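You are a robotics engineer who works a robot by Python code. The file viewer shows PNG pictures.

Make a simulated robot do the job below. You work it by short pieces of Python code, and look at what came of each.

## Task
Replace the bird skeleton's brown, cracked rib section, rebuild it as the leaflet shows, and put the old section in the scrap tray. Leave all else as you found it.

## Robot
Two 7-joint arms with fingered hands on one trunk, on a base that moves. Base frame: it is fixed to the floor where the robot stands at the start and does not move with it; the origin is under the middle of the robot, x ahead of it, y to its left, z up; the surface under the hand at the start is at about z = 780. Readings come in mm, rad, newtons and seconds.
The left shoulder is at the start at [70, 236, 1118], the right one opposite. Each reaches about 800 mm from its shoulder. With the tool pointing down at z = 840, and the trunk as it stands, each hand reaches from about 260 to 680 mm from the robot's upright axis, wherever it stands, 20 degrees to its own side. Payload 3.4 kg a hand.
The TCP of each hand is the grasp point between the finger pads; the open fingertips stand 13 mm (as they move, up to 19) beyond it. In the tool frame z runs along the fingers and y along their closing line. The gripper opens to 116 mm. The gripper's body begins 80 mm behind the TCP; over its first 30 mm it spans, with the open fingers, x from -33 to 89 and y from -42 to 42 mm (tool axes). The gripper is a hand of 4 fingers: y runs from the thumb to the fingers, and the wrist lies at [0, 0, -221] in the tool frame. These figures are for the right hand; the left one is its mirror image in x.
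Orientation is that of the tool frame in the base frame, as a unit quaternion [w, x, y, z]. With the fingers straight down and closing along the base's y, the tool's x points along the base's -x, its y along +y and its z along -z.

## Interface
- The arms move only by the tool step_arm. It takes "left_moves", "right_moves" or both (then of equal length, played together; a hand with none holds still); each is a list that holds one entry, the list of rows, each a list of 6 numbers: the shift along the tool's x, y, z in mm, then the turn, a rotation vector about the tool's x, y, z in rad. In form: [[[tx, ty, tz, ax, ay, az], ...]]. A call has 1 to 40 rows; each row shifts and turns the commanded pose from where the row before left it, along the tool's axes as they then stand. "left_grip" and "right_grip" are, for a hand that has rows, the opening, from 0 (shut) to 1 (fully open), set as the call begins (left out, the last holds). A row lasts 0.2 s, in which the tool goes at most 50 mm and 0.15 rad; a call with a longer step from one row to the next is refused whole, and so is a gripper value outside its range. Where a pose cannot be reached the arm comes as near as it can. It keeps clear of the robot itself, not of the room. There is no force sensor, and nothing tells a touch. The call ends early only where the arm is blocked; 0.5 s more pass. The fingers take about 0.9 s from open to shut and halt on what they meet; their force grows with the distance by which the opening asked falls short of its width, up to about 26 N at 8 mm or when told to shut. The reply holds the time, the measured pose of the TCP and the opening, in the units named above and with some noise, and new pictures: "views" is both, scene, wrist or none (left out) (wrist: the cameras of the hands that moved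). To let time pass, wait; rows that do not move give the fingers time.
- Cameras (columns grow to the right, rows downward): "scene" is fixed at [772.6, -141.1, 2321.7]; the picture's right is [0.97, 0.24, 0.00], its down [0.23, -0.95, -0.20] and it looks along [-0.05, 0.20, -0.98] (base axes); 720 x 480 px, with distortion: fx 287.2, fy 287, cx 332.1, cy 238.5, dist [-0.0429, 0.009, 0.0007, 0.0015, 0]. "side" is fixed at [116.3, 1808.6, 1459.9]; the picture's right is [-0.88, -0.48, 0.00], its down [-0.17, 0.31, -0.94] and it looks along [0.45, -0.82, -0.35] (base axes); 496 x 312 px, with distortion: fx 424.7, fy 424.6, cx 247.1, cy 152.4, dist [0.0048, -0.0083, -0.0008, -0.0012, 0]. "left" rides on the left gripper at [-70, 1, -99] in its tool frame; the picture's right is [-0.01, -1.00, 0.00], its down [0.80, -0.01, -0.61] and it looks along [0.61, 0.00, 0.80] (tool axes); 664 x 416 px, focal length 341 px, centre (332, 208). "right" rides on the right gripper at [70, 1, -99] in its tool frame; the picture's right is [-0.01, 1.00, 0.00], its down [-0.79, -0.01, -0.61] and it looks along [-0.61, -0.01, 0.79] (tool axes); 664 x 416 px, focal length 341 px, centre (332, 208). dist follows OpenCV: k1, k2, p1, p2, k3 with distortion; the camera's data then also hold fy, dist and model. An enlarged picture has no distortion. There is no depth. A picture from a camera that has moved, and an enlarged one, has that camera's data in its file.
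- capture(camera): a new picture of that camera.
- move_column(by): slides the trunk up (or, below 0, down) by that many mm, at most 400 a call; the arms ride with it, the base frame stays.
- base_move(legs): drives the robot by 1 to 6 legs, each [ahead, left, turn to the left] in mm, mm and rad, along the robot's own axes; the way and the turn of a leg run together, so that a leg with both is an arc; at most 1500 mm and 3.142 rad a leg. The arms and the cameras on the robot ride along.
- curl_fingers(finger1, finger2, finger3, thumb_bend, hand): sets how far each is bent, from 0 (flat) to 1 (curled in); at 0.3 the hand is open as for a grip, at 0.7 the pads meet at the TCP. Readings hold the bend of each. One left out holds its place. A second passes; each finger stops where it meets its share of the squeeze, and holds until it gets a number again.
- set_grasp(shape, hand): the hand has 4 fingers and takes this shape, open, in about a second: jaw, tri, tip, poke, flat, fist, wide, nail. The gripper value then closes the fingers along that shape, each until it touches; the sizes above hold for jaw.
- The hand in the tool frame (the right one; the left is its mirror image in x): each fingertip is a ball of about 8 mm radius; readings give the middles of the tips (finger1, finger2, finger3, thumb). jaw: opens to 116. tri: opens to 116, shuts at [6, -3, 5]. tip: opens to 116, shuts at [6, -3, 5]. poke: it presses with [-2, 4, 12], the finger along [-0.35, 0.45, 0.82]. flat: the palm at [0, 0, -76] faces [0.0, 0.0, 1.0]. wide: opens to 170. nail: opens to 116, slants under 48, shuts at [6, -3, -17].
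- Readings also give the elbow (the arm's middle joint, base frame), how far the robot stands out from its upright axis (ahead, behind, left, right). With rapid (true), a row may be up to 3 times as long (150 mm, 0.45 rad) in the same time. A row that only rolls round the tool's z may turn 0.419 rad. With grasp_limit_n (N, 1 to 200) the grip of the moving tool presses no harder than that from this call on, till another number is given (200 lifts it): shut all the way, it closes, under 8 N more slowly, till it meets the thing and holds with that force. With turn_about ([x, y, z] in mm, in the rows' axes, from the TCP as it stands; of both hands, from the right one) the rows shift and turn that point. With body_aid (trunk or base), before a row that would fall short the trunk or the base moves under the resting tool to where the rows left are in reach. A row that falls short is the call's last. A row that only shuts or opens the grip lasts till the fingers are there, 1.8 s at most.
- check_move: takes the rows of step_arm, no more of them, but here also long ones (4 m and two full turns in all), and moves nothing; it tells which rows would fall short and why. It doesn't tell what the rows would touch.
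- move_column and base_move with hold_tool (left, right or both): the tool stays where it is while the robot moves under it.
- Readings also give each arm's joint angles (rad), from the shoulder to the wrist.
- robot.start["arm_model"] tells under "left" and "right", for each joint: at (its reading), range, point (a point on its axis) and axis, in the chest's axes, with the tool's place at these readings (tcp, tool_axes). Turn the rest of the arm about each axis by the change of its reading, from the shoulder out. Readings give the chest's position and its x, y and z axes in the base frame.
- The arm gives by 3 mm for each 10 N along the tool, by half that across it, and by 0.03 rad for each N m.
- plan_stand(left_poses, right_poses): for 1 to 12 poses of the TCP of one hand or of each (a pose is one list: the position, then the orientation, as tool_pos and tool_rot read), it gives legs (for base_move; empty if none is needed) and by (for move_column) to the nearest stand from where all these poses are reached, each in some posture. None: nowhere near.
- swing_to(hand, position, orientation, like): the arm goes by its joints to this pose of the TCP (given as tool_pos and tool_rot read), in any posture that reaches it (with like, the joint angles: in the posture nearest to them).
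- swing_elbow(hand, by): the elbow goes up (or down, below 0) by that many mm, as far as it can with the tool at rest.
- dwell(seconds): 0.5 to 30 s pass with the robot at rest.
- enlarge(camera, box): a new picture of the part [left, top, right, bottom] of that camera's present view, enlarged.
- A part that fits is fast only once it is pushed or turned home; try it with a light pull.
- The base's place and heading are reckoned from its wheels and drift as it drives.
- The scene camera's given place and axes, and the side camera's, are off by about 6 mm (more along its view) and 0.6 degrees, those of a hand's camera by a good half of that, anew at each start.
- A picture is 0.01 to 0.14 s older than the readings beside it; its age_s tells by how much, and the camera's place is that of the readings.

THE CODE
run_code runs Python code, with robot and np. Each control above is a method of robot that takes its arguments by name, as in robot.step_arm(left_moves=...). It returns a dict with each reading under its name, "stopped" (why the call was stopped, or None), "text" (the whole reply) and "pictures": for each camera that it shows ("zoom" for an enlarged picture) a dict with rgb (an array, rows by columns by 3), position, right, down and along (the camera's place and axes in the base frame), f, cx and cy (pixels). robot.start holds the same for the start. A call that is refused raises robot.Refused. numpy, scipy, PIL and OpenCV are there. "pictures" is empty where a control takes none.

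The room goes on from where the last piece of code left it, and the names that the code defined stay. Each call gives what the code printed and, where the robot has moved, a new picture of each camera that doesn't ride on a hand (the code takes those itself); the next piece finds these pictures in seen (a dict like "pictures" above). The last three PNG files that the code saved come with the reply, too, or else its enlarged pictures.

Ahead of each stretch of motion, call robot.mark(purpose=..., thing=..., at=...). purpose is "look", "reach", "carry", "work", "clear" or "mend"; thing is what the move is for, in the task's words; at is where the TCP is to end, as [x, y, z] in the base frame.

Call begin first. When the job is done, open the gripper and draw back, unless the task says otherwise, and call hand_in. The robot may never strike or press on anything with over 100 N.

Request:
begin()

```text
The code runs in /workdir/runs/start0.
t: 0.0
left_tool_pos: [368.8, 384.4, 1132.6]
left_tool_rot: [-0.001, -0.001, 1.0, -0.001]
left_finger_gap: 116.0
left_shape: jaw
left_bend: [0.3, 0.3, 0.3, 0.3]
left_fingertips: [[-19.2, 66.4, 5.5], [18.7, 65.8, 4.8], [18.8, -66.3, 4.5], [-18.6, -66.4, 5.1]]
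left_joint angles: [0.086, 2.133, 0.311, 1.782, -0.923, 1.792, -1.218]
left_elbow: [83.7, 463.7, 1270.9]
right_tool_pos: [405.5, 72.4, 1226.8]
right_tool_rot: [0.0, 0.001, 1.0, -0.001]
right_finger_gap: 116.0
right_shape: jaw
right_bend: [0.3, 0.3, 0.3, 0.3]
right_fingertips: [[19.0, 66.0, 4.7], [-18.3, 66.8, 5.4], [-18.6, -65.9, 5.1], [18.5, -65.5, 5.4]]
right_joint angles: [2.354, -0.194, -1.574, 0.728, 2.243, -2.009, -0.494]
right_elbow: [256.4, -156.4, 1304.7]
trunk travel left (down, up): [-625.0, 315.0]
robot x, y, heading: [-2.5, 2.2, 0.003]
stands out: [465.0, 263.0, 539.0, 296.0]
chest position: [2.1, 1.9, 1119.2]
chest axes: [[1.0, 0.0, -0.0021], [0.0, 1.0, -0.0018], [0.0021, 0.0018, 1.0]]
at 0 s; pictures: scene, side
```

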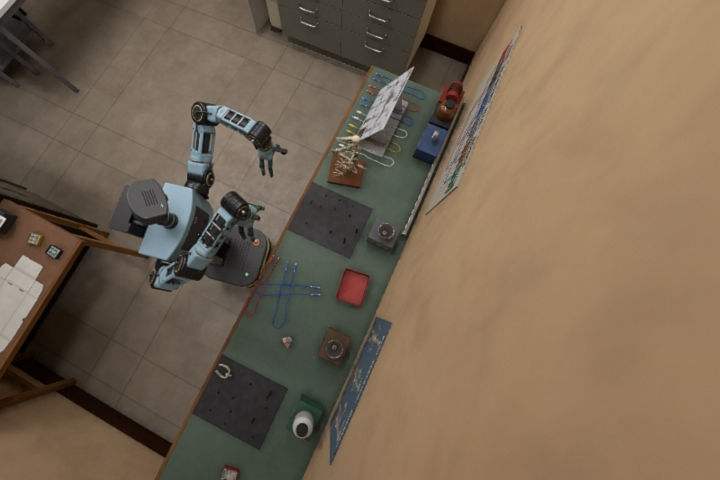

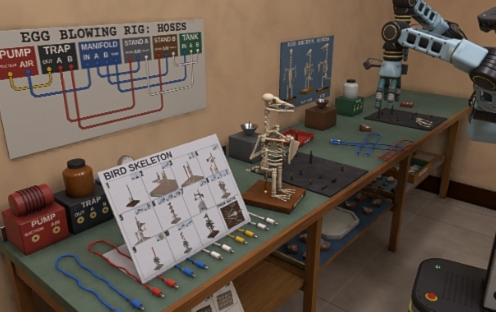

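```python
from PIL import Image
import numpy as np, cv2
print(robot.start.keys())
def save(p,name):
    Image.fromarray(p['rgb']).save(name)
r=robot.enlarge(camera='side',box=[90,125,260,290]); p=r['pictures']['zoom']; print(r['text']); print(p['rgb'].shape); save(p,'a.png')
r=robot.enlarge(camera='side',box=[225,85,345,215]); p=r['pictures']['zoom']; save(p,'b.png')
r=robot.enlarge(camera='scene',box=[290,60,450,260]); p=r['pictures']['zoom']; save(p,'c.png')
print(robot.start['arm_model'])
```

```text
dict_keys(['stopped', 'text', 't', 'left_tool_pos', 'left_tool_rot', 'left_finger_gap', 'left_shape', 'left_bend', 'left_fingertips', 'left_joint angles', 'left_elbow', 'right_tool_pos', 'right_tool_rot', 'right_finger_gap', 'right_shape', 'right_bend', 'right_fingertips', 'right_joint angles', 'right_elbow', 'trunk travel left (down, up)', 'robot x, y, heading', 'stands out', 'chest position', 'chest axes', 'pictures', 'arm_model'])
1.89 times; it has an f, cx and cy of its own
(312, 496, 3)
{'left': {'at': [0.08535, 2.13192, 0.31015, 1.78198, -0.9231, 1.79176, -1.21911], 'range': [[-1.15192, 2.96706], [-0.40143, 2.56563], [-2.56563, 2.56563], [0.03491, 2.51327], [-2.86234, 2.86234], [-2.00713, 2.00713], [-3.00197, 3.00197]], 'point': [[67.7, 167.2, 0.5], [67.7, 234.1, 0.6], [63.9, 303.5, 44.3], [81.5, 460.7, 155.8], [174.7, 450.8, 194.2], [363.6, 381.3, 239.9], [363.8, 381.4, 184.9]], 'axis': [[0.0, -1.0, -0.0018], [0.9962, -0.0002, 0.0872], [0.0464, -0.8457, -0.5316], [0.3744, 0.5081, -0.7756], [-0.9153, 0.3367, -0.2213], [0.3445, 0.9388, 0.0034], [-0.0032, -0.0025, 1.0]], 'slides': [False, False, False, False, False, False, False], 'tcp': [364.3, 381.8, 18.5], 'tool_axes': [[-1.0, 0.0, -0.0032], [0.0, 1.0, 0.0025], [0.0032, 0.0025, -1.0]]}, 'right': {'at': [2.35427,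 -0.19338, -1.57394, 0.7278, 2.24188, -2.00835, -0.4948], 'range': [[-1.15192, 2.96706], [-0.40143, 2.56563], [-2.56563, 2.56563], [0.03491, 2.51327], [-2.86234, 2.86234], [-2.00713, 2.00713], [-3.00197, 3.00197]], 'point': [[67.7, -171.2, -0.1], [67.7, -238.1, -0.2], [124.6, -222.4, 56.8], [253.6, -157.7, 185.8], [311.4, -97.8, 243.5], [399.9, 66.3, 331.8], [400.2, 66.5, 276.8]], 'axis': [[0.0, -1.0, -0.0018], [0.7073, 0.0013, -0.7069], [0.6938, 0.1909, 0.6944], [-0.7077, 0.0018, 0.7065], [0.4291, 0.7955, 0.4278], [0.8796, -0.4756, 0.0021], [0.004, 0.0029, -1.0]], 'slides': [False, False, False, False, False, False, False], 'tcp': [400.8, 67.0, 110.4], 'tool_axes': [[-1.0, 0.0009, -0.004], [0.0009, 1.0, 0.0029], [0.004, 0.0029, -1.0]]}}
at 0 s; pictures: a.png, b.png, c.png
```

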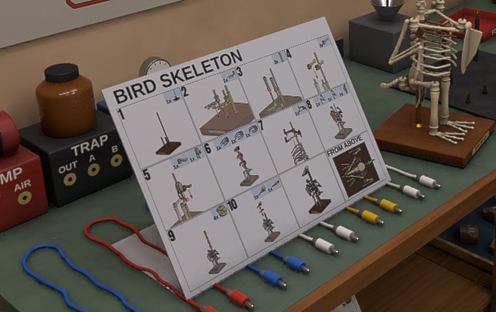

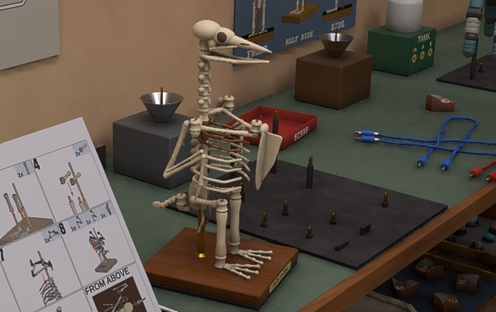

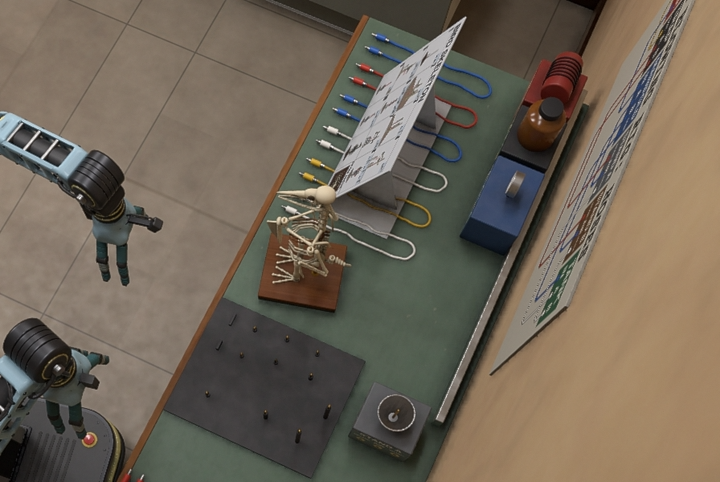

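```python
def zoom(cam,box,name=None,up=1):
    r=robot.enlarge(camera=cam,box=box); p=r['pictures']['zoom']
    if name:
        im=Image.fromarray(p['rgb'])
        if up!=1: im=im.resize((int(im.width*up),int(im.height*up)),Image.LANCZOS)
        im.save(name)
    return p
def tile(cam,x0,y0,nx,ny,w,h,name):
    rows=[]
    for j in range(ny):
        rows.append(np.hstack([zoom(cam,[x0+i*w,y0+j*h,x0+(i+1)*w,y0+(j+1)*h])['rgb'] for i in range(nx)]))
    im=np.vstack(rows); Image.fromarray(im).save(name); print(im.shape)
tile('side',95,130,3,4,62,39,'a.png')
```

```text
(1248, 1488, 3)
at 0 s; pictures: a.png
```

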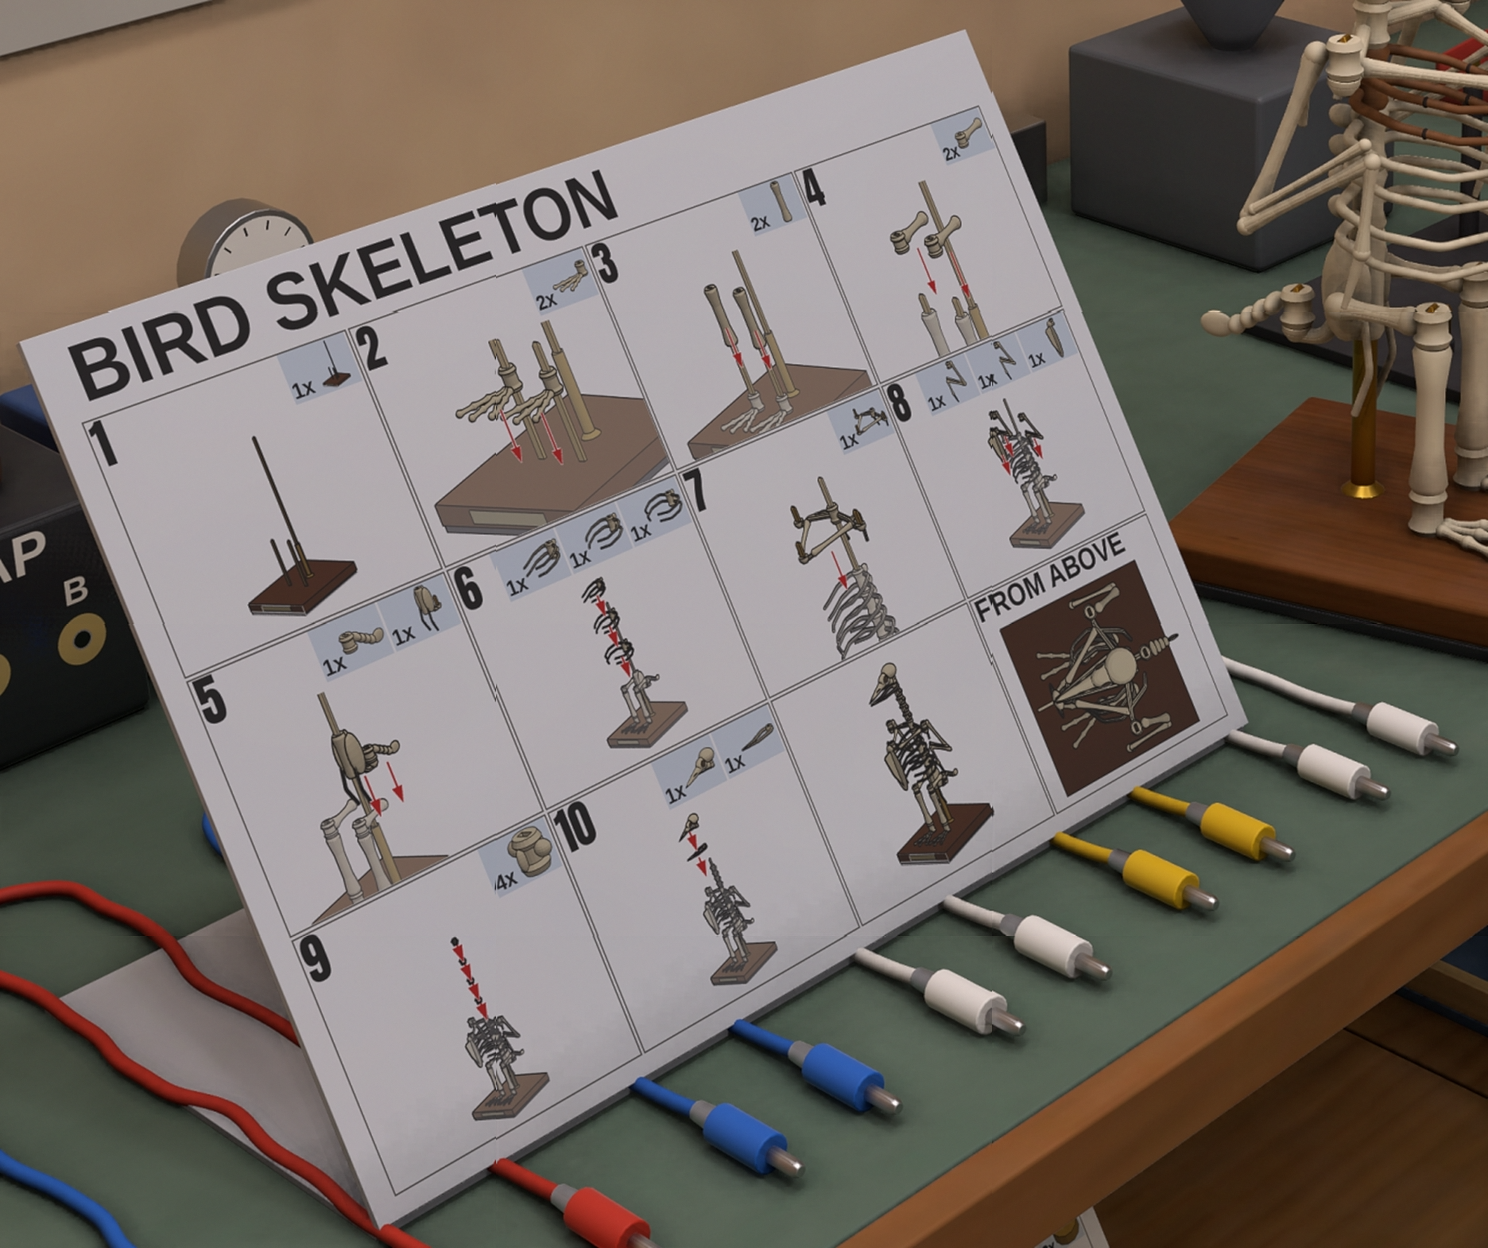

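```python
tile('side',240,88,2,4,50,31.45,'a.png')
tile('scene',315,120,2,2,60,40,'b.png')
tile('scene',280,170,2,2,72,48,'c.png')
```

```text
(1248, 992, 3)
(964, 1440, 3)
(964, 1440, 3)
at 0 s; pictures: a.png, b.png, c.png
```

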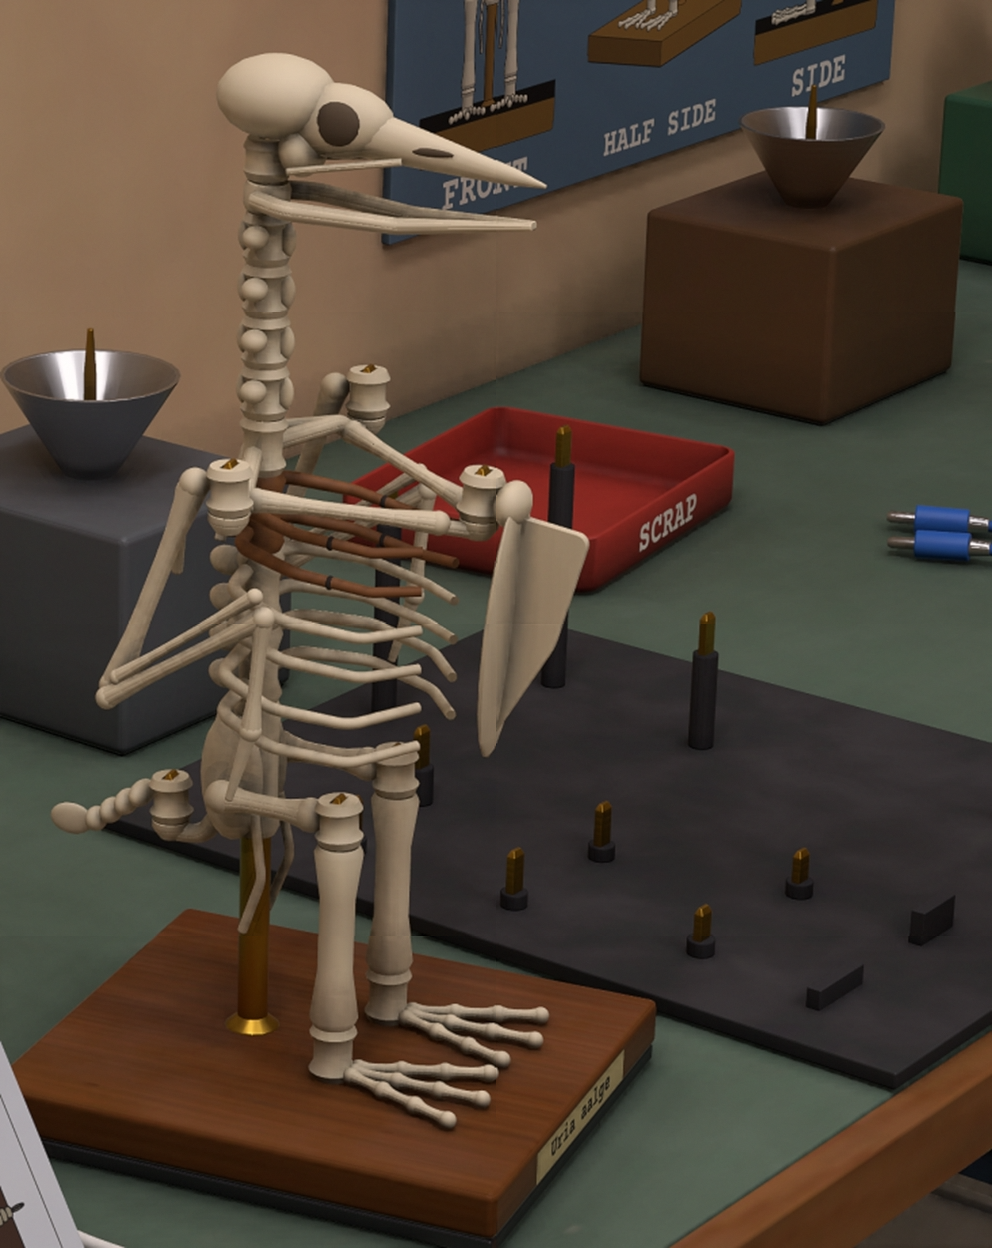

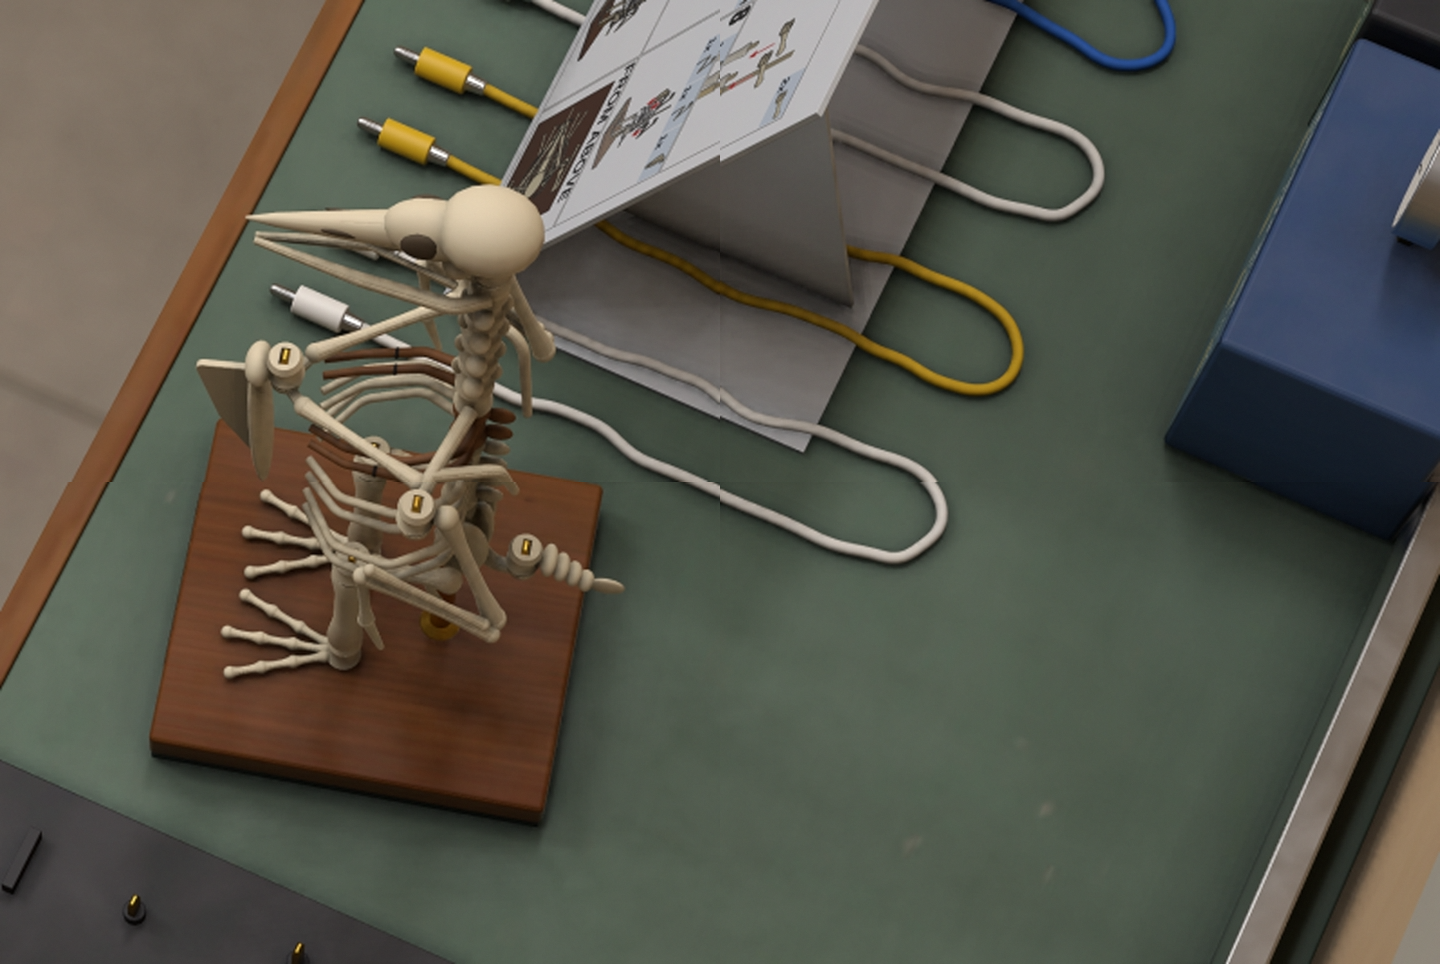

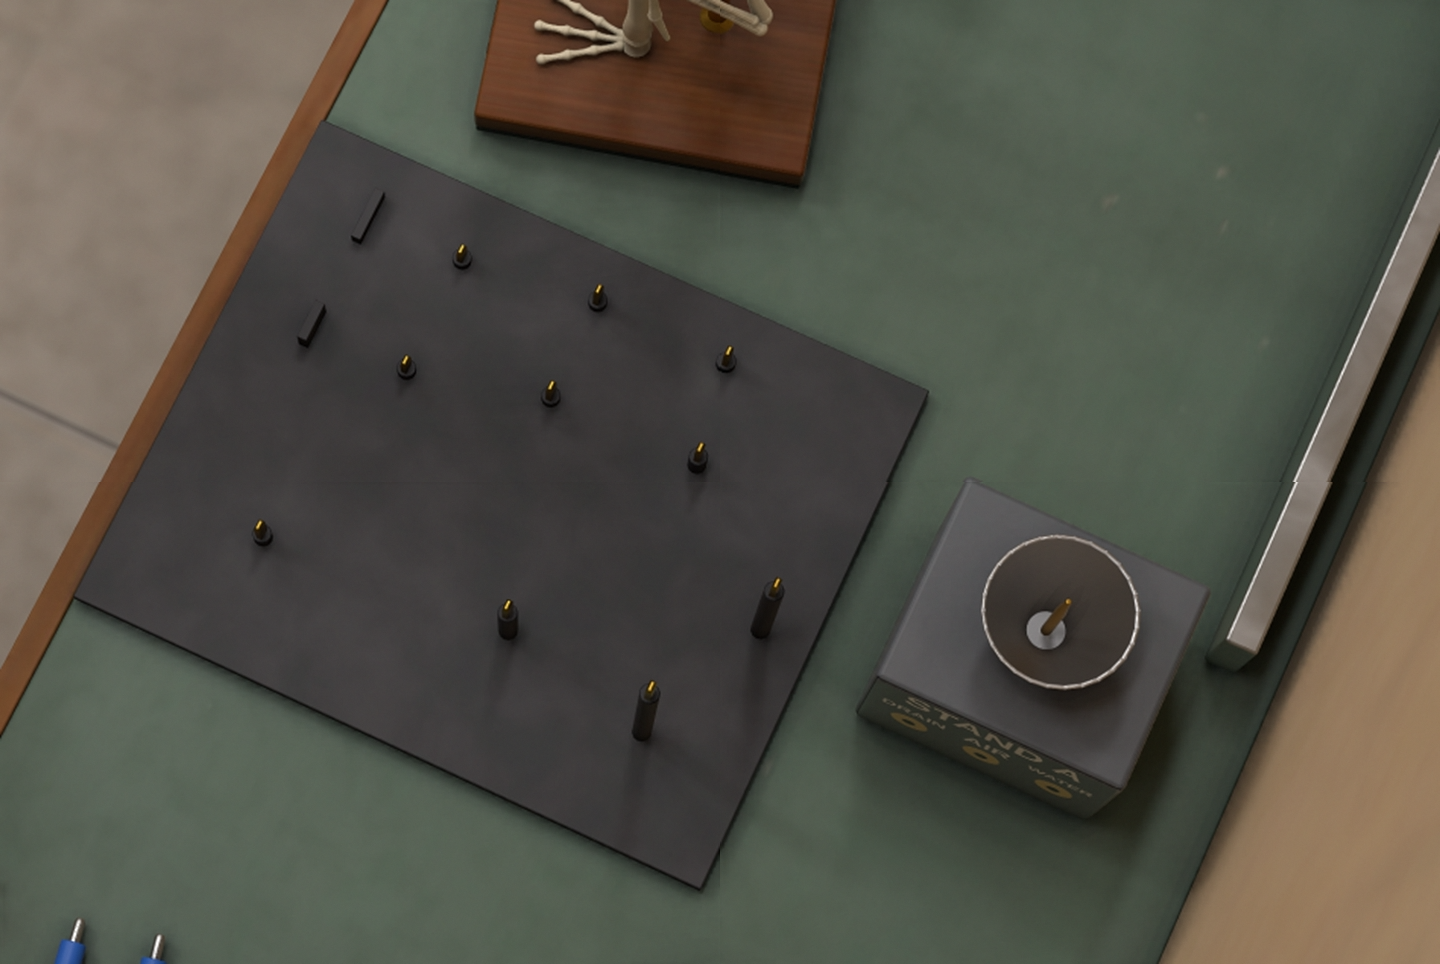

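```python
tile('scene',180,345,2,2,72,48+8,'a.png')
tile('side',350,85,2,2,55,34.6,'b.png')
tile('scene',230,250,2,2,72,48,'c.png')
```

```text
(964, 1440, 3)
(624, 992, 3)
(964, 1440, 3)
at 0 s; pictures: a.png, b.png, c.png
```

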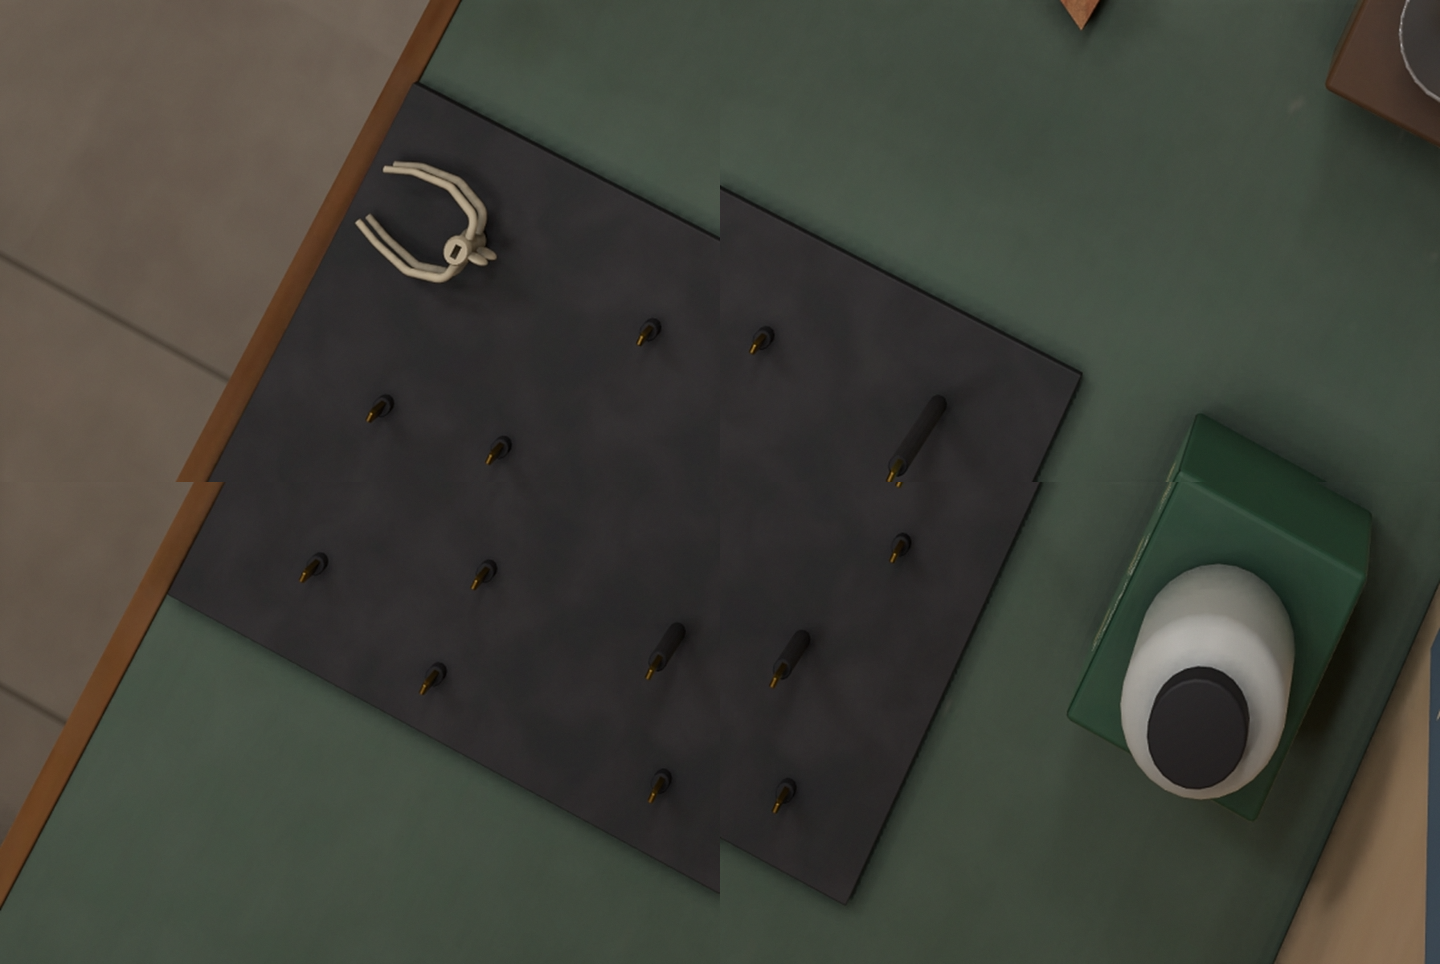

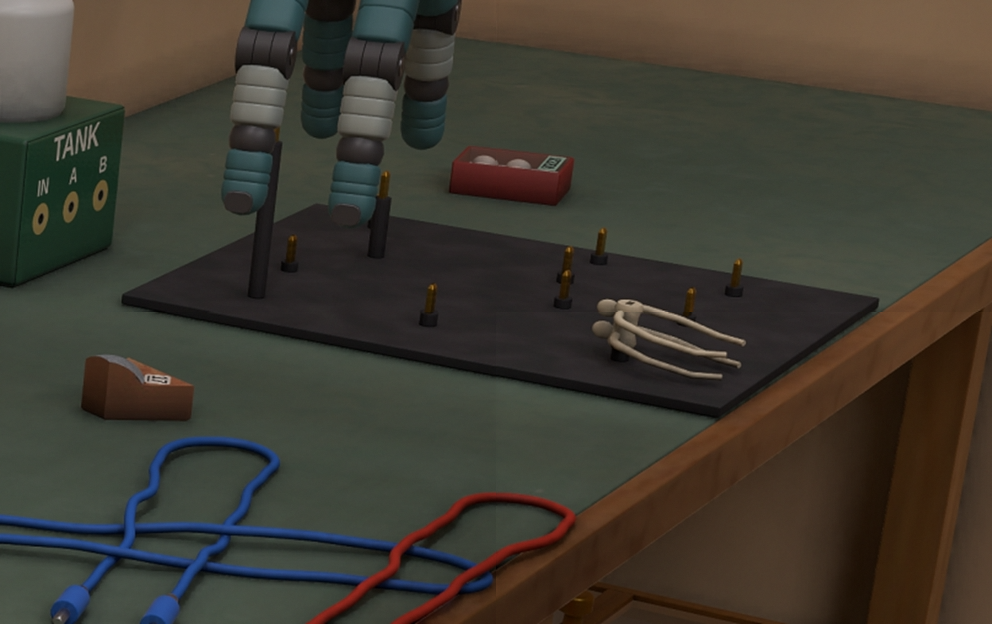

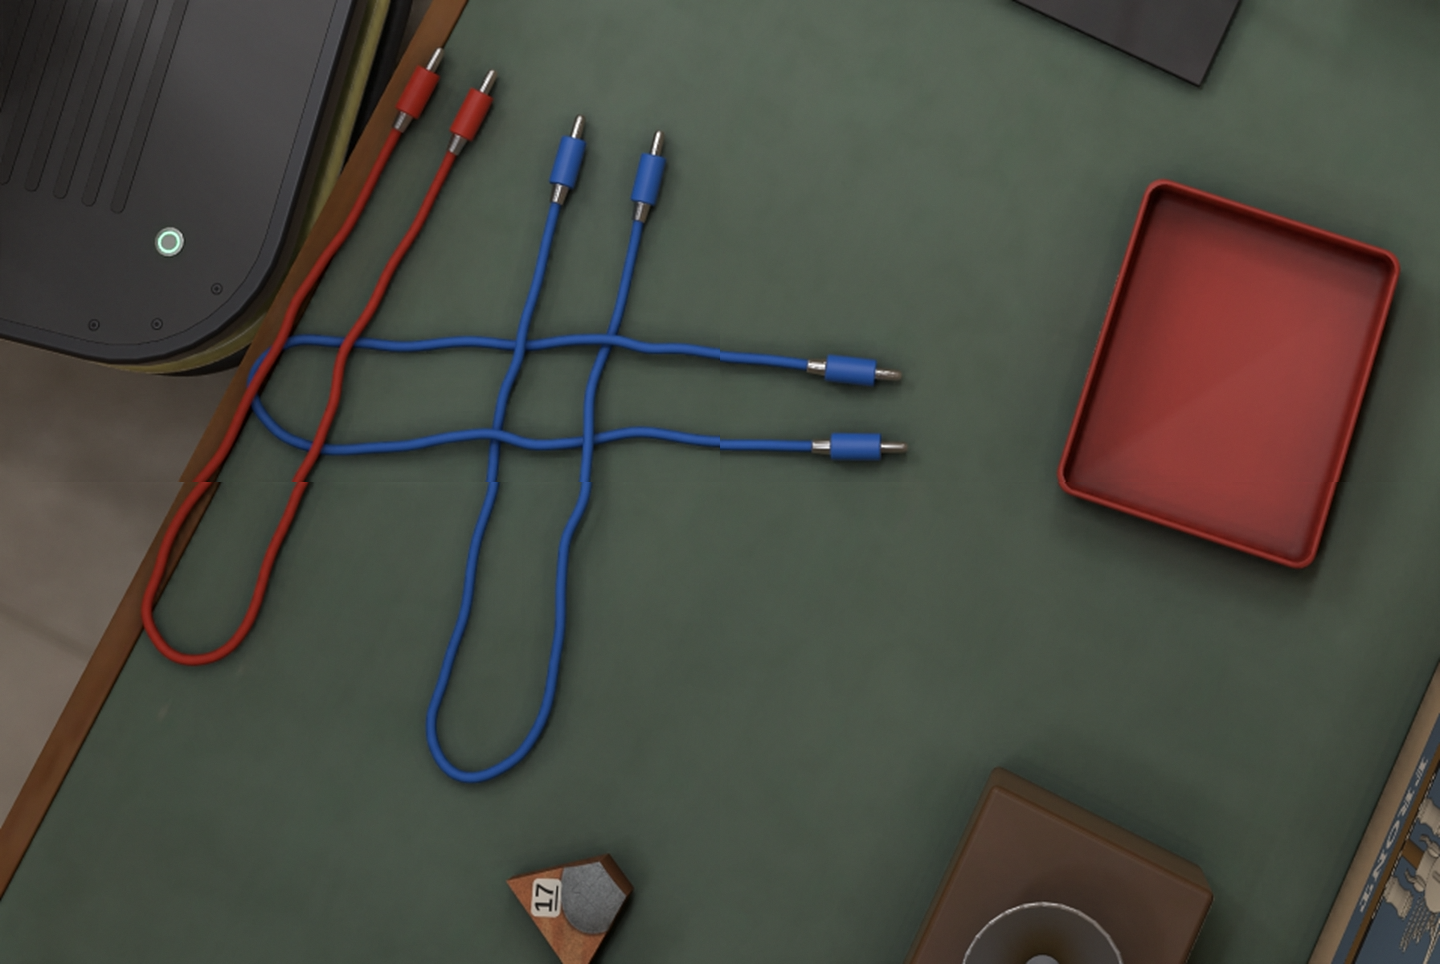

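```python
p=zoom('side',[250,90,310,150])
print({k:v for k,v in p.items() if k!='rgb'}, p['rgb'].shape)
p=zoom('scene',[320,130,380,190])
print({k:v for k,v in p.items() if k!='rgb'}, p['rgb'].shape)
for c in ['scene','side']:
    print({k:v for k,v in robot.start['pictures'][c].items() if k!='rgb'})
pl=robot.capture(camera='left'); print(pl['text']); print(pl['pictures'].keys())
pl=pl['pictures']['left']; save(pl,'a.png'); print({k:v for k,v in pl.items() if k!='rgb'})
pr=robot.capture(camera='right')['pictures']['right']; save(pr,'b.png'); print({k:v for k,v in pr.items() if k!='rgb'})
import os; print(os.listdir('.'))
```

```text
{'position': array([ 116.3, 1808.6, 1459.9]), 'right': array([-0.8787, -0.4773,  0.    ]), 'down': array([-0.1671,  0.3076, -0.9367]), 'along': array([ 0.4471, -0.8231, -0.3501]), 'f': 2204.1, 'cx': 77.2, 'cy': 323.8, 'age_s': 0.04} (312, 496, 3)
{'position': array([ 772.6, -141.1, 2321.7]), 'right': array([0.9708, 0.24  , 0.    ]), 'down': array([ 0.2349, -0.9504, -0.2036]), 'along': array([-0.0489,  0.1977, -0.979 ]), 'f': 2276.8, 'cx': 217.6, 'cy': 867.6, 'age_s': 0.025} (482, 720, 3)
{'position': array([ 772.6, -141.1, 2321.7]), 'right': array([0.9708, 0.24  , 0.    ]), 'down': array([ 0.2349, -0.9504, -0.2036]), 'along': array([-0.0489,  0.1977, -0.979 ]), 'f': 287.2, 'cx': 332.1, 'cy': 238.5, 'fy': 287.0, 'dist': array([-0.0429,  0.009 ,  0.0007,  0.0015,  0.    ]), 'model': 'radial', 'age_s': 0.025}
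{'position': array([ 116.3, 1808.6, 1459.9]), 'right': array([-0.8787, -0.4773,  0.    ]), 'down': array([-0.1671,  0.3076, -0.9367]), 'along': array([ 0.4471, -0.8231, -0.3501]), 'f': 424.7, 'cx': 247.1, 'cy': 152.4, 'fy': 424.6, 'dist': array([ 0.0048, -0.0083, -0.0008, -0.0012,  0.    ]), 'model': 'radial', 'age_s': 0.04}
taken
dict_keys(['left'])
{'position': array([ 440.2,  386.5, 1231.4]), 'right': array([ 9.7e-03, -1.0e+00,  3.0e-04]), 'down': array([-0.7948, -0.0074,  0.6068]), 'along': array([-0.6068, -0.0062, -0.7948]), 'f': 341.1, 'cx': 332.0, 'cy': 208.0, 'age_s': 0.025}
{'position': array([ 337.3,   72.5, 1325.2]), 'right': array([ 0.0114,  1.    , -0.002 ]), 'down': array([ 0.7936, -0.0079,  0.6084]), 'along': array([ 0.6083, -0.0085, -0.7936]), 'f': 341.1, 'cx': 332.0, 'cy': 208.0, 'age_s': 0.041}
['now.json', '.link', '.new', 'a.png', '.mark', 'c.png', '.shown', 'printed.txt', 'pics', 'b.png']
at 0 s; pictures: a.png, b.png
```

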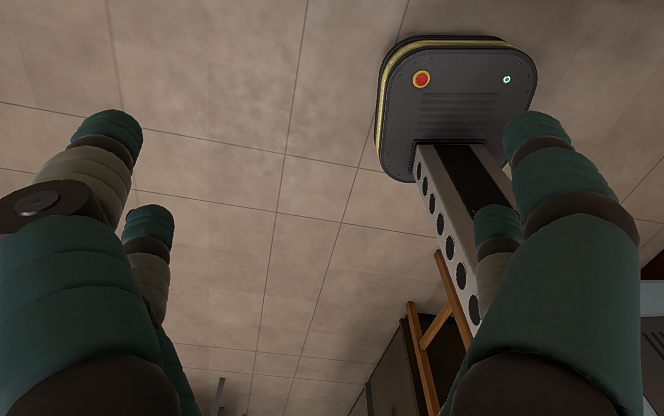

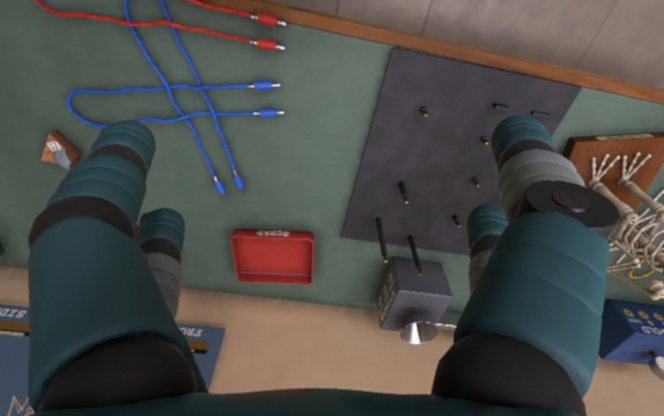

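```python
from scipy.spatial.transform import Rotation as Rot
from scipy.optimize import least_squares
from PIL import ImageDraw
np.set_printoptions(precision=2,suppress=True,linewidth=150)
SZ={'scene':(720,480),'side':(496,312),'left':(664,416),'right':(664,416)}
def camR(p):
    M=np.array([p['right'],p['down'],p['along']]).T
    U,S,Vt=np.linalg.svd(M); return U@Vt
def mosaic(cam,box,k=6.0,kz=None):
    """stitched enlarged view of box (px of the raw camera); k = output scale"""
    W,H=SZ[cam]; kz=kz or min(k,6.0)
    x0,y0,x1,y1=box
    tw,th=W/kz,H/kz
    nx=max(1,int(np.ceil((x1-x0)/(tw*0.9)))); ny=max(1,int(np.ceil((y1-y0)/(th*0.9))))
    tiles=[]
    for j in range(ny):
        for i in range(nx):
            cx=x0+(i+.5)*(x1-x0)/nx; cy=y0+(j+.5)*(y1-y0)/ny
            cx=min(max(cx,tw/2),W-tw/2); cy=min(max(cy,th/2),H-th/2)
            tiles.append(zoom(cam,[cx-tw/2,cy-th/2,cx+tw/2,cy+th/2]))
    f0={'scene':287.2,'side':424.7,'left':341.1,'right':341.1}[cam]
    c0={'scene':(332.1,238.5),'side':(247.1,152.4),'left':(332,208),'right':(332,208)}[cam]
    f=f0*k; cx=(c0[0]-x0)*k; cy=(c0[1]-y0)*k
    w,h=int((x1-x0)*k),int((y1-y0)*k)
    acc=np.zeros((h,w,3)); ws=np.zeros((h,w))
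    for t in tiles:
        s=f/t['f']
        A=np.array([[s,0,cx-s*t['cx']+0.5*s-0.5],[0,s,cy-s*t['cy']+0.5*s-0.5]])
        hh,ww=t['rgb'].shape[:2]
        wt=np.minimum.outer(np.minimum(np.arange(hh),np.arange(hh)[::-1]),np.minimum(np.arange(ww),np.arange(ww)[::-1])).astype(np.float32)**2+1e-3
        wi=cv2.warpAffine(wt,A,(w,h),flags=cv2.INTER_LINEAR)
        acc+=cv2.warpAffine(t['rgb'],A,(w,h),flags=cv2.INTER_CUBIC,borderMode=cv2.BORDER_REPLICATE)*wi[...,None]; ws+=wi
    out=dict(tiles[0]); out.update(rgb=np.clip(acc/np.maximum(ws,1e-6)[...,None],0,255).astype(np.uint8),f=f,cx=cx,cy=cy,cam=cam)
    for kk in ['position','right','down','along']: out[kk]=np.mean([t[kk] for t in tiles],0)
    return out
def ray(p,u,v):
    d=camR(p)@np.array([(u-p['cx'])/p['f'],(v-p['cy'])/p['f'],1]); return np.array(p['position'],float),d/np.linalg.norm(d)
def proj(p,X):
    X=np.atleast_2d(X); c=(X-p['position'])@camR(p)
    return np.squeeze(np.c_[c[:,0]/c[:,2]*p['f']+p['cx'],c[:,1]/c[:,2]*p['f']+p['cy']])
def onz(p,u,v,z):
    o,d=ray(p,u,v); return o+d*(z-o[2])/d[2]
def tri(*obs):
    A=np.zeros((3,3)); b=np.zeros(3); rs=[ray(*o) for o in obs]
    for o,d in rs:
        P=np.eye(3)-np.outer(d,d); A+=P; b+=P@o
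    X=np.linalg.solve(A,b)
    return X,np.array([np.linalg.norm(np.cross(X-o,d)) for o,d in rs])
def show(p,name,grid=100,pts=None,crop=None,up=1,gamma=1.0):
    a=p['rgb'] if isinstance(p,dict) else p
    if gamma!=1: a=(255*(a/255.)**gamma).astype(np.uint8)
    x0,y0=0,0
    if crop is not None:
        x0,y0,x1,y1=[int(c) for c in crop]; x0=max(x0,0); y0=max(y0,0); a=a[y0:y1,x0:x1]
    im=Image.fromarray(a)
    if up!=1: im=im.resize((int(im.width*up),int(im.height*up)),Image.BICUBIC)
    d=ImageDraw.Draw(im)
    if grid:
        for x in range((x0//grid+1)*grid,x0+a.shape[1],grid):
            X=(x-x0)*up; d.line([X,0,X,8],fill=(255,255,0)); d.text((X+2,8),str(x),fill=(255,255,0))
        for y in range((y0//grid+1)*grid,y0+a.shape[0],grid):
            Y=(y-y0)*up; d.line([0,Y,8,Y],fill=(255,255,0)); d.text((10,Y-4),str(y),fill=(255,255,0))
    if pts is not None:
        for q in np.atleast_2d(pts):
            X,Y=(q[0]-x0)*up,(q[1]-y0)*up
            d.line([X-4,Y,X+4,Y],fill=(0,255,0)); d.line([X,Y-4,X,Y+4],fill=(0,255,0))
    if name: im.save(name)
    return im
S1=mosaic('side',[235,85,375,220],k=9); show(S1,'a.png')
T1=mosaic('scene',[285,125,385,260],k=9); show(T1,'b.png')
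R1=mosaic('right',[330,30,664,300],k=4); show(R1,'c.png')
```

```text
at 0 s; pictures: a.png, b.png, c.png
```

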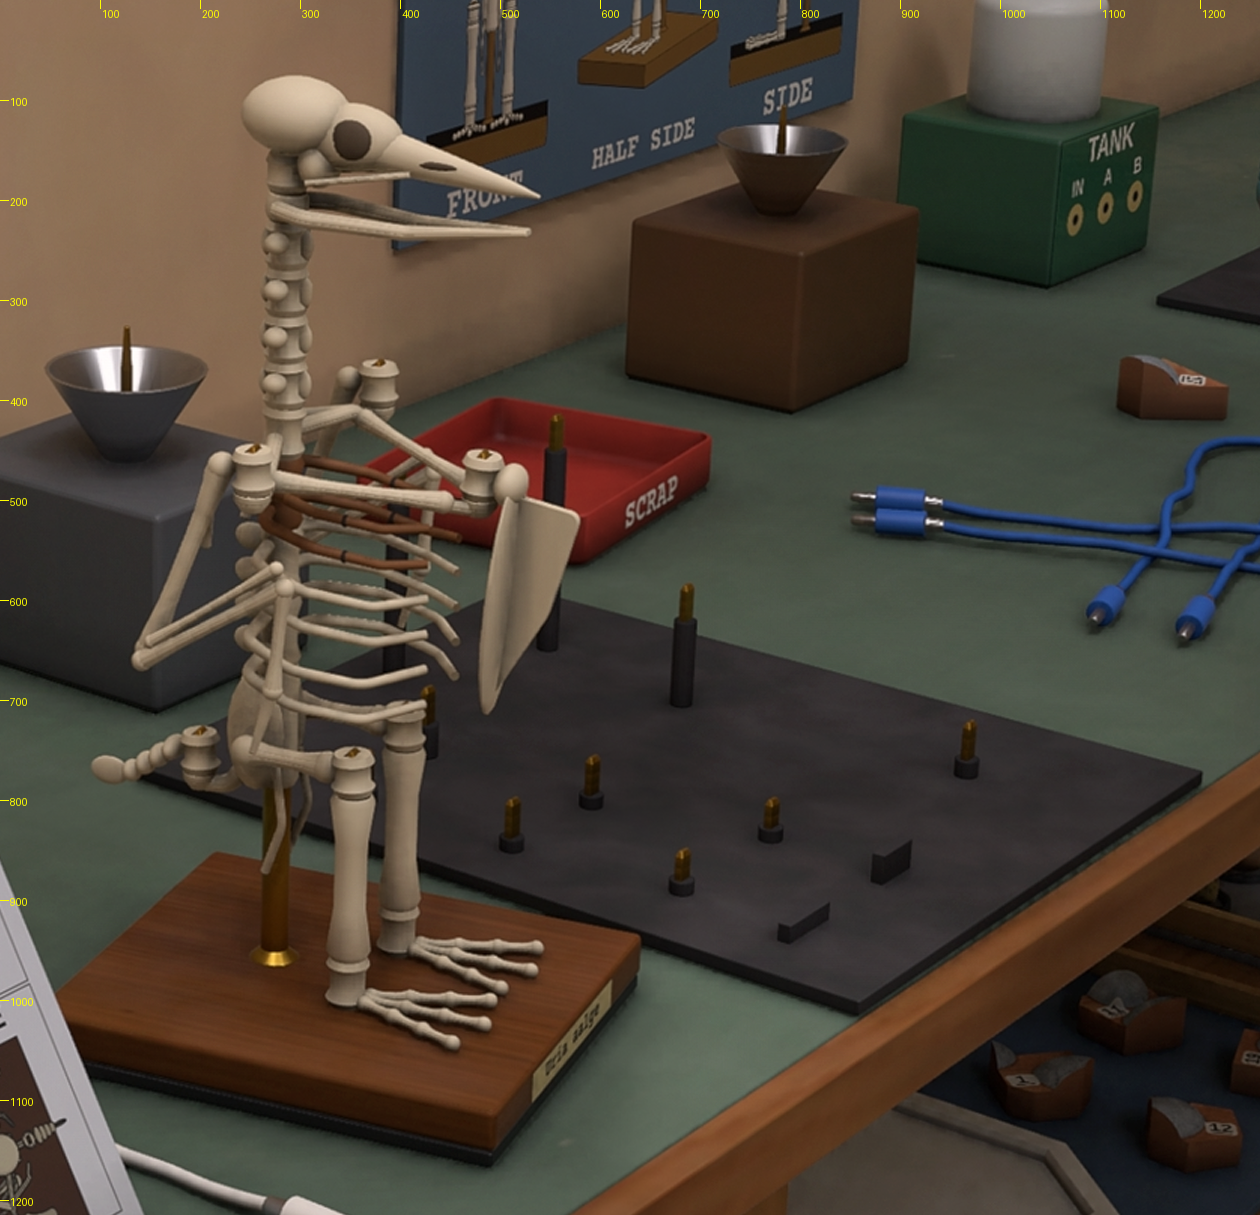

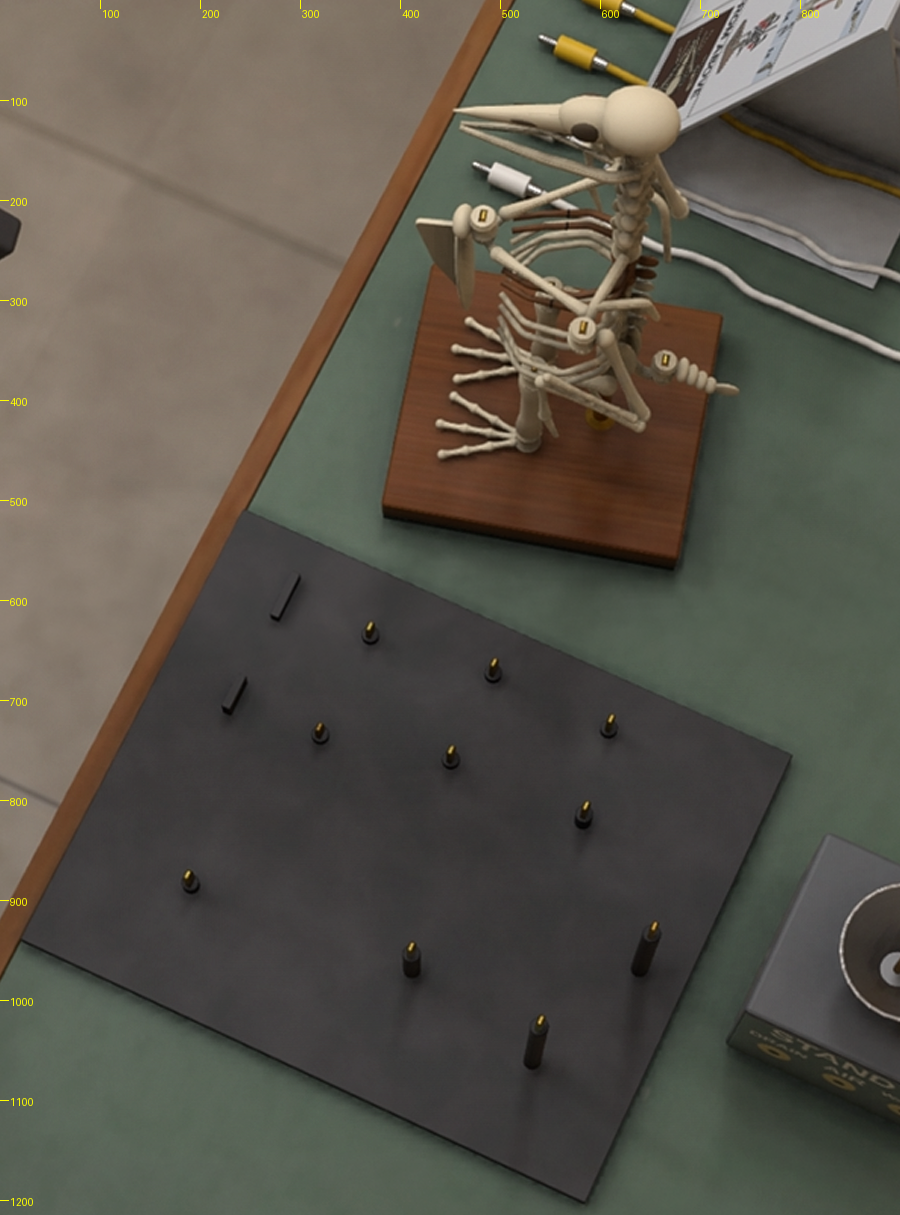

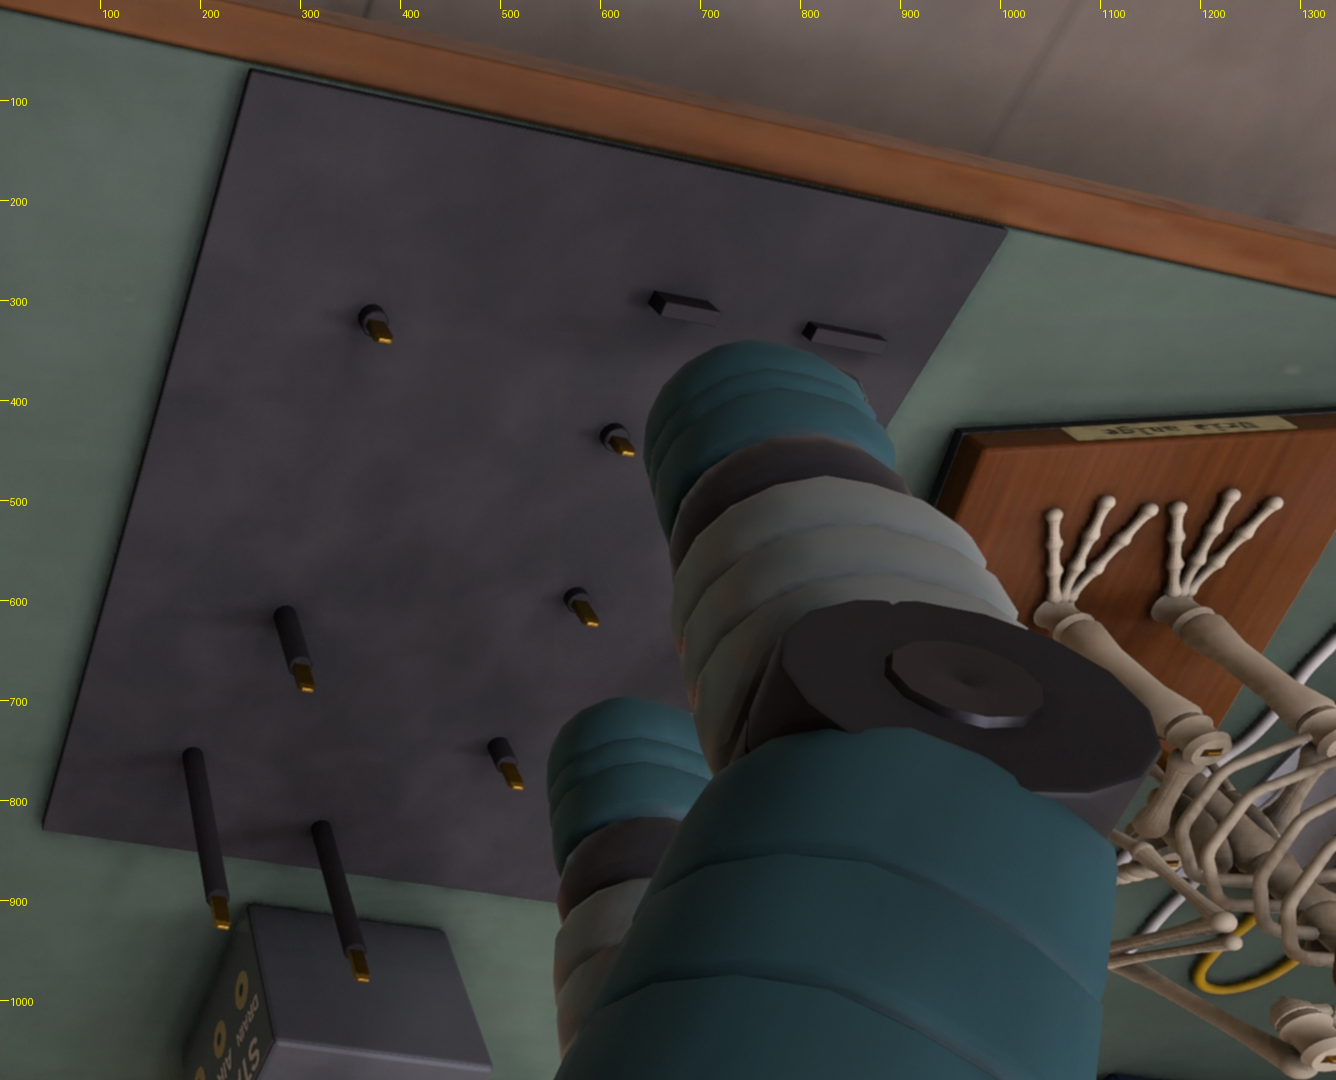

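```python
obs={
'P1':[(S1,683,850),(T1,371,624)],
'P2':[(S1,772,799),(T1,321,725),(R1,628,453)],
'P3':[(S1,513,799),(T1,494,661)],
'P4':[(S1,593,757),(T1,452,747),(R1,592,623)],
'P6':[(S1,429,687),(T1,587,803),(R1,517,786)],
'P7':[(S1,969,721),(T1,189,873),(R1,385,340)],
'P8':[(S1,687,585),(T1,412,944),(R1,307,688)],
'P9':[(T1,655,925),(R1,363,978)],
'P10':[(S1,557,416),(T1,542,1018),(R1,223,926)],
'm1':[(S1,1202,773),(T1,21,940),(R1,251,70)],
'm2':[(S1,859,1003),(T1,245,511),(R1,1008,231)],
'beak':[(S1,540,196),(T1,455,110)],
'jawtip':[(S1,528,232),(T1,462,126)],
'stern':[(S1,483,453),(T1,483,215)],
'wingR':[(S1,379,362),(T1,583,327)],
'tail':[(S1,200,730),(T1,666,359)],
't1':[(S1,538,947),(T1,443,455),(R1,1055,514)],
't2':[(S1,532,970),(T1,441,424),(R1,1108,501)],
't3':[(S1,501,987),(T1,455,396),(R1,1152,510)],
't4':[(S1,491,1000),(T1,458,379),(R1,1179,508)],
't5':[(S1,485,1024),(T1,456,348),(R1,1234,494)],
't6':[(S1,454,1043),(T1,470,322),(R1,1277,502)],
'knee':[(S1,353,752),(T1,551,284)],
'rodfoot':[(S1,274,958),(T1,600,417)],
'cran':[(S1,294,116),(T1,640,121)],
}
for k,o in obs.items(): print(k,*tri(*o))
def Rq(q): return Rot.from_quat([q[1],q[2],q[3],q[0]]).as_matrix()
st=robot.start
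tips={h:np.array(st[h+'_tool_pos'])+np.array(st[h+'_fingertips'])@Rq(st[h+'_tool_rot']).T for h in ['left','right']}
S2=mosaic('side',[360,50,496,130],k=9); show(S2,'a.png',pts=proj(S2,np.vstack([tips['left'],tips['right']])))
T2=mosaic('scene',[225,130,300,255],k=9); show(T2,'b.png',pts=proj(T2,np.vstack([tips['left'],tips['right']])))
print(proj(S2,np.vstack([tips['left'],tips['right']])),proj(T2,np.vstack([tips['left'],tips['right']])))
```

```text
P1 [604.88 402.64 801.77] [0.52 0.52]
P2 [594.6  329.43 803.64] [4.51 4.03 7.38]
P3 [684.93 396.01 806.03] [0.57 0.57]
P4 [676.27 333.07 808.94] [4.83 3.99 7.46]
P6 [763.86 314.88 819.62] [5.05 3.45 7.13]
P7 [541.22 217.9  810.51] [4.53 3.95 7.45]
P8 [684.19 198.99 845.8 ] [5.1  3.44 7.24]
P9 [815.21 229.52 903.9 ] [0.97 0.97]
P10 [767.75 161.57 906.46] [5.72 2.32 7.  ]
m1 [448.32 159.88 781.58] [4.43 4.37 8.04]
m2 [510.57 462.79 782.63] [4.07 4.27 7.47]
beak [ 614.19  568.76 1120.03] [0.66 0.66]
jawtip [ 618.12  568.88 1106.33] [0.72 0.72]
stern [ 631.67  569.35 1021.04] [1.22 1.22]
wingR [ 700.43  512.59 1030.9 ] [0.88 0.88]
tail [745.09 575.08 890.95] [0.6 0.6]
t1 [625.11 519.35 805.2 ] [4.1  3.89 6.9 ]
t2 [619.13 539.42 804.97] [3.95 4.14 6.95]
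t3 [623.41 559.86 805.4 ] [3.87 4.29 6.97]
t4 [622.64 571.49 805.06] [3.88 4.49 7.13]
t5 [616.38 591.69 805.  ] [3.68 4.5  6.97]
t6 [620.52 611.61 804.9 ] [3.74 4.18 6.8 ]
knee [668.42 598.38 905.47] [0.73 0.73]
rodfoot [711.95 572.71 798.87] [1.07 1.07]
cran [ 708.98  573.99 1139.42] [1.03 1.03]
[[138.44 495.36]
 [248.8  505.46]
 [320.   427.91]
 [218.77 418.95]
 [338.73 107.98]
 [245.5  103.48]
 [306.76  63.07]
 [393.32  69.5 ]] [[505.69 165.4 ]
 [432.92 149.33]
 [358.16 385.51]
 [430.98 403.06]
 [273.03 679.11]
 [354.23 697.33]
 [266.47 980.71]
 [185.36 959.79]]
at 0 s; pictures: a.png, b.png
```

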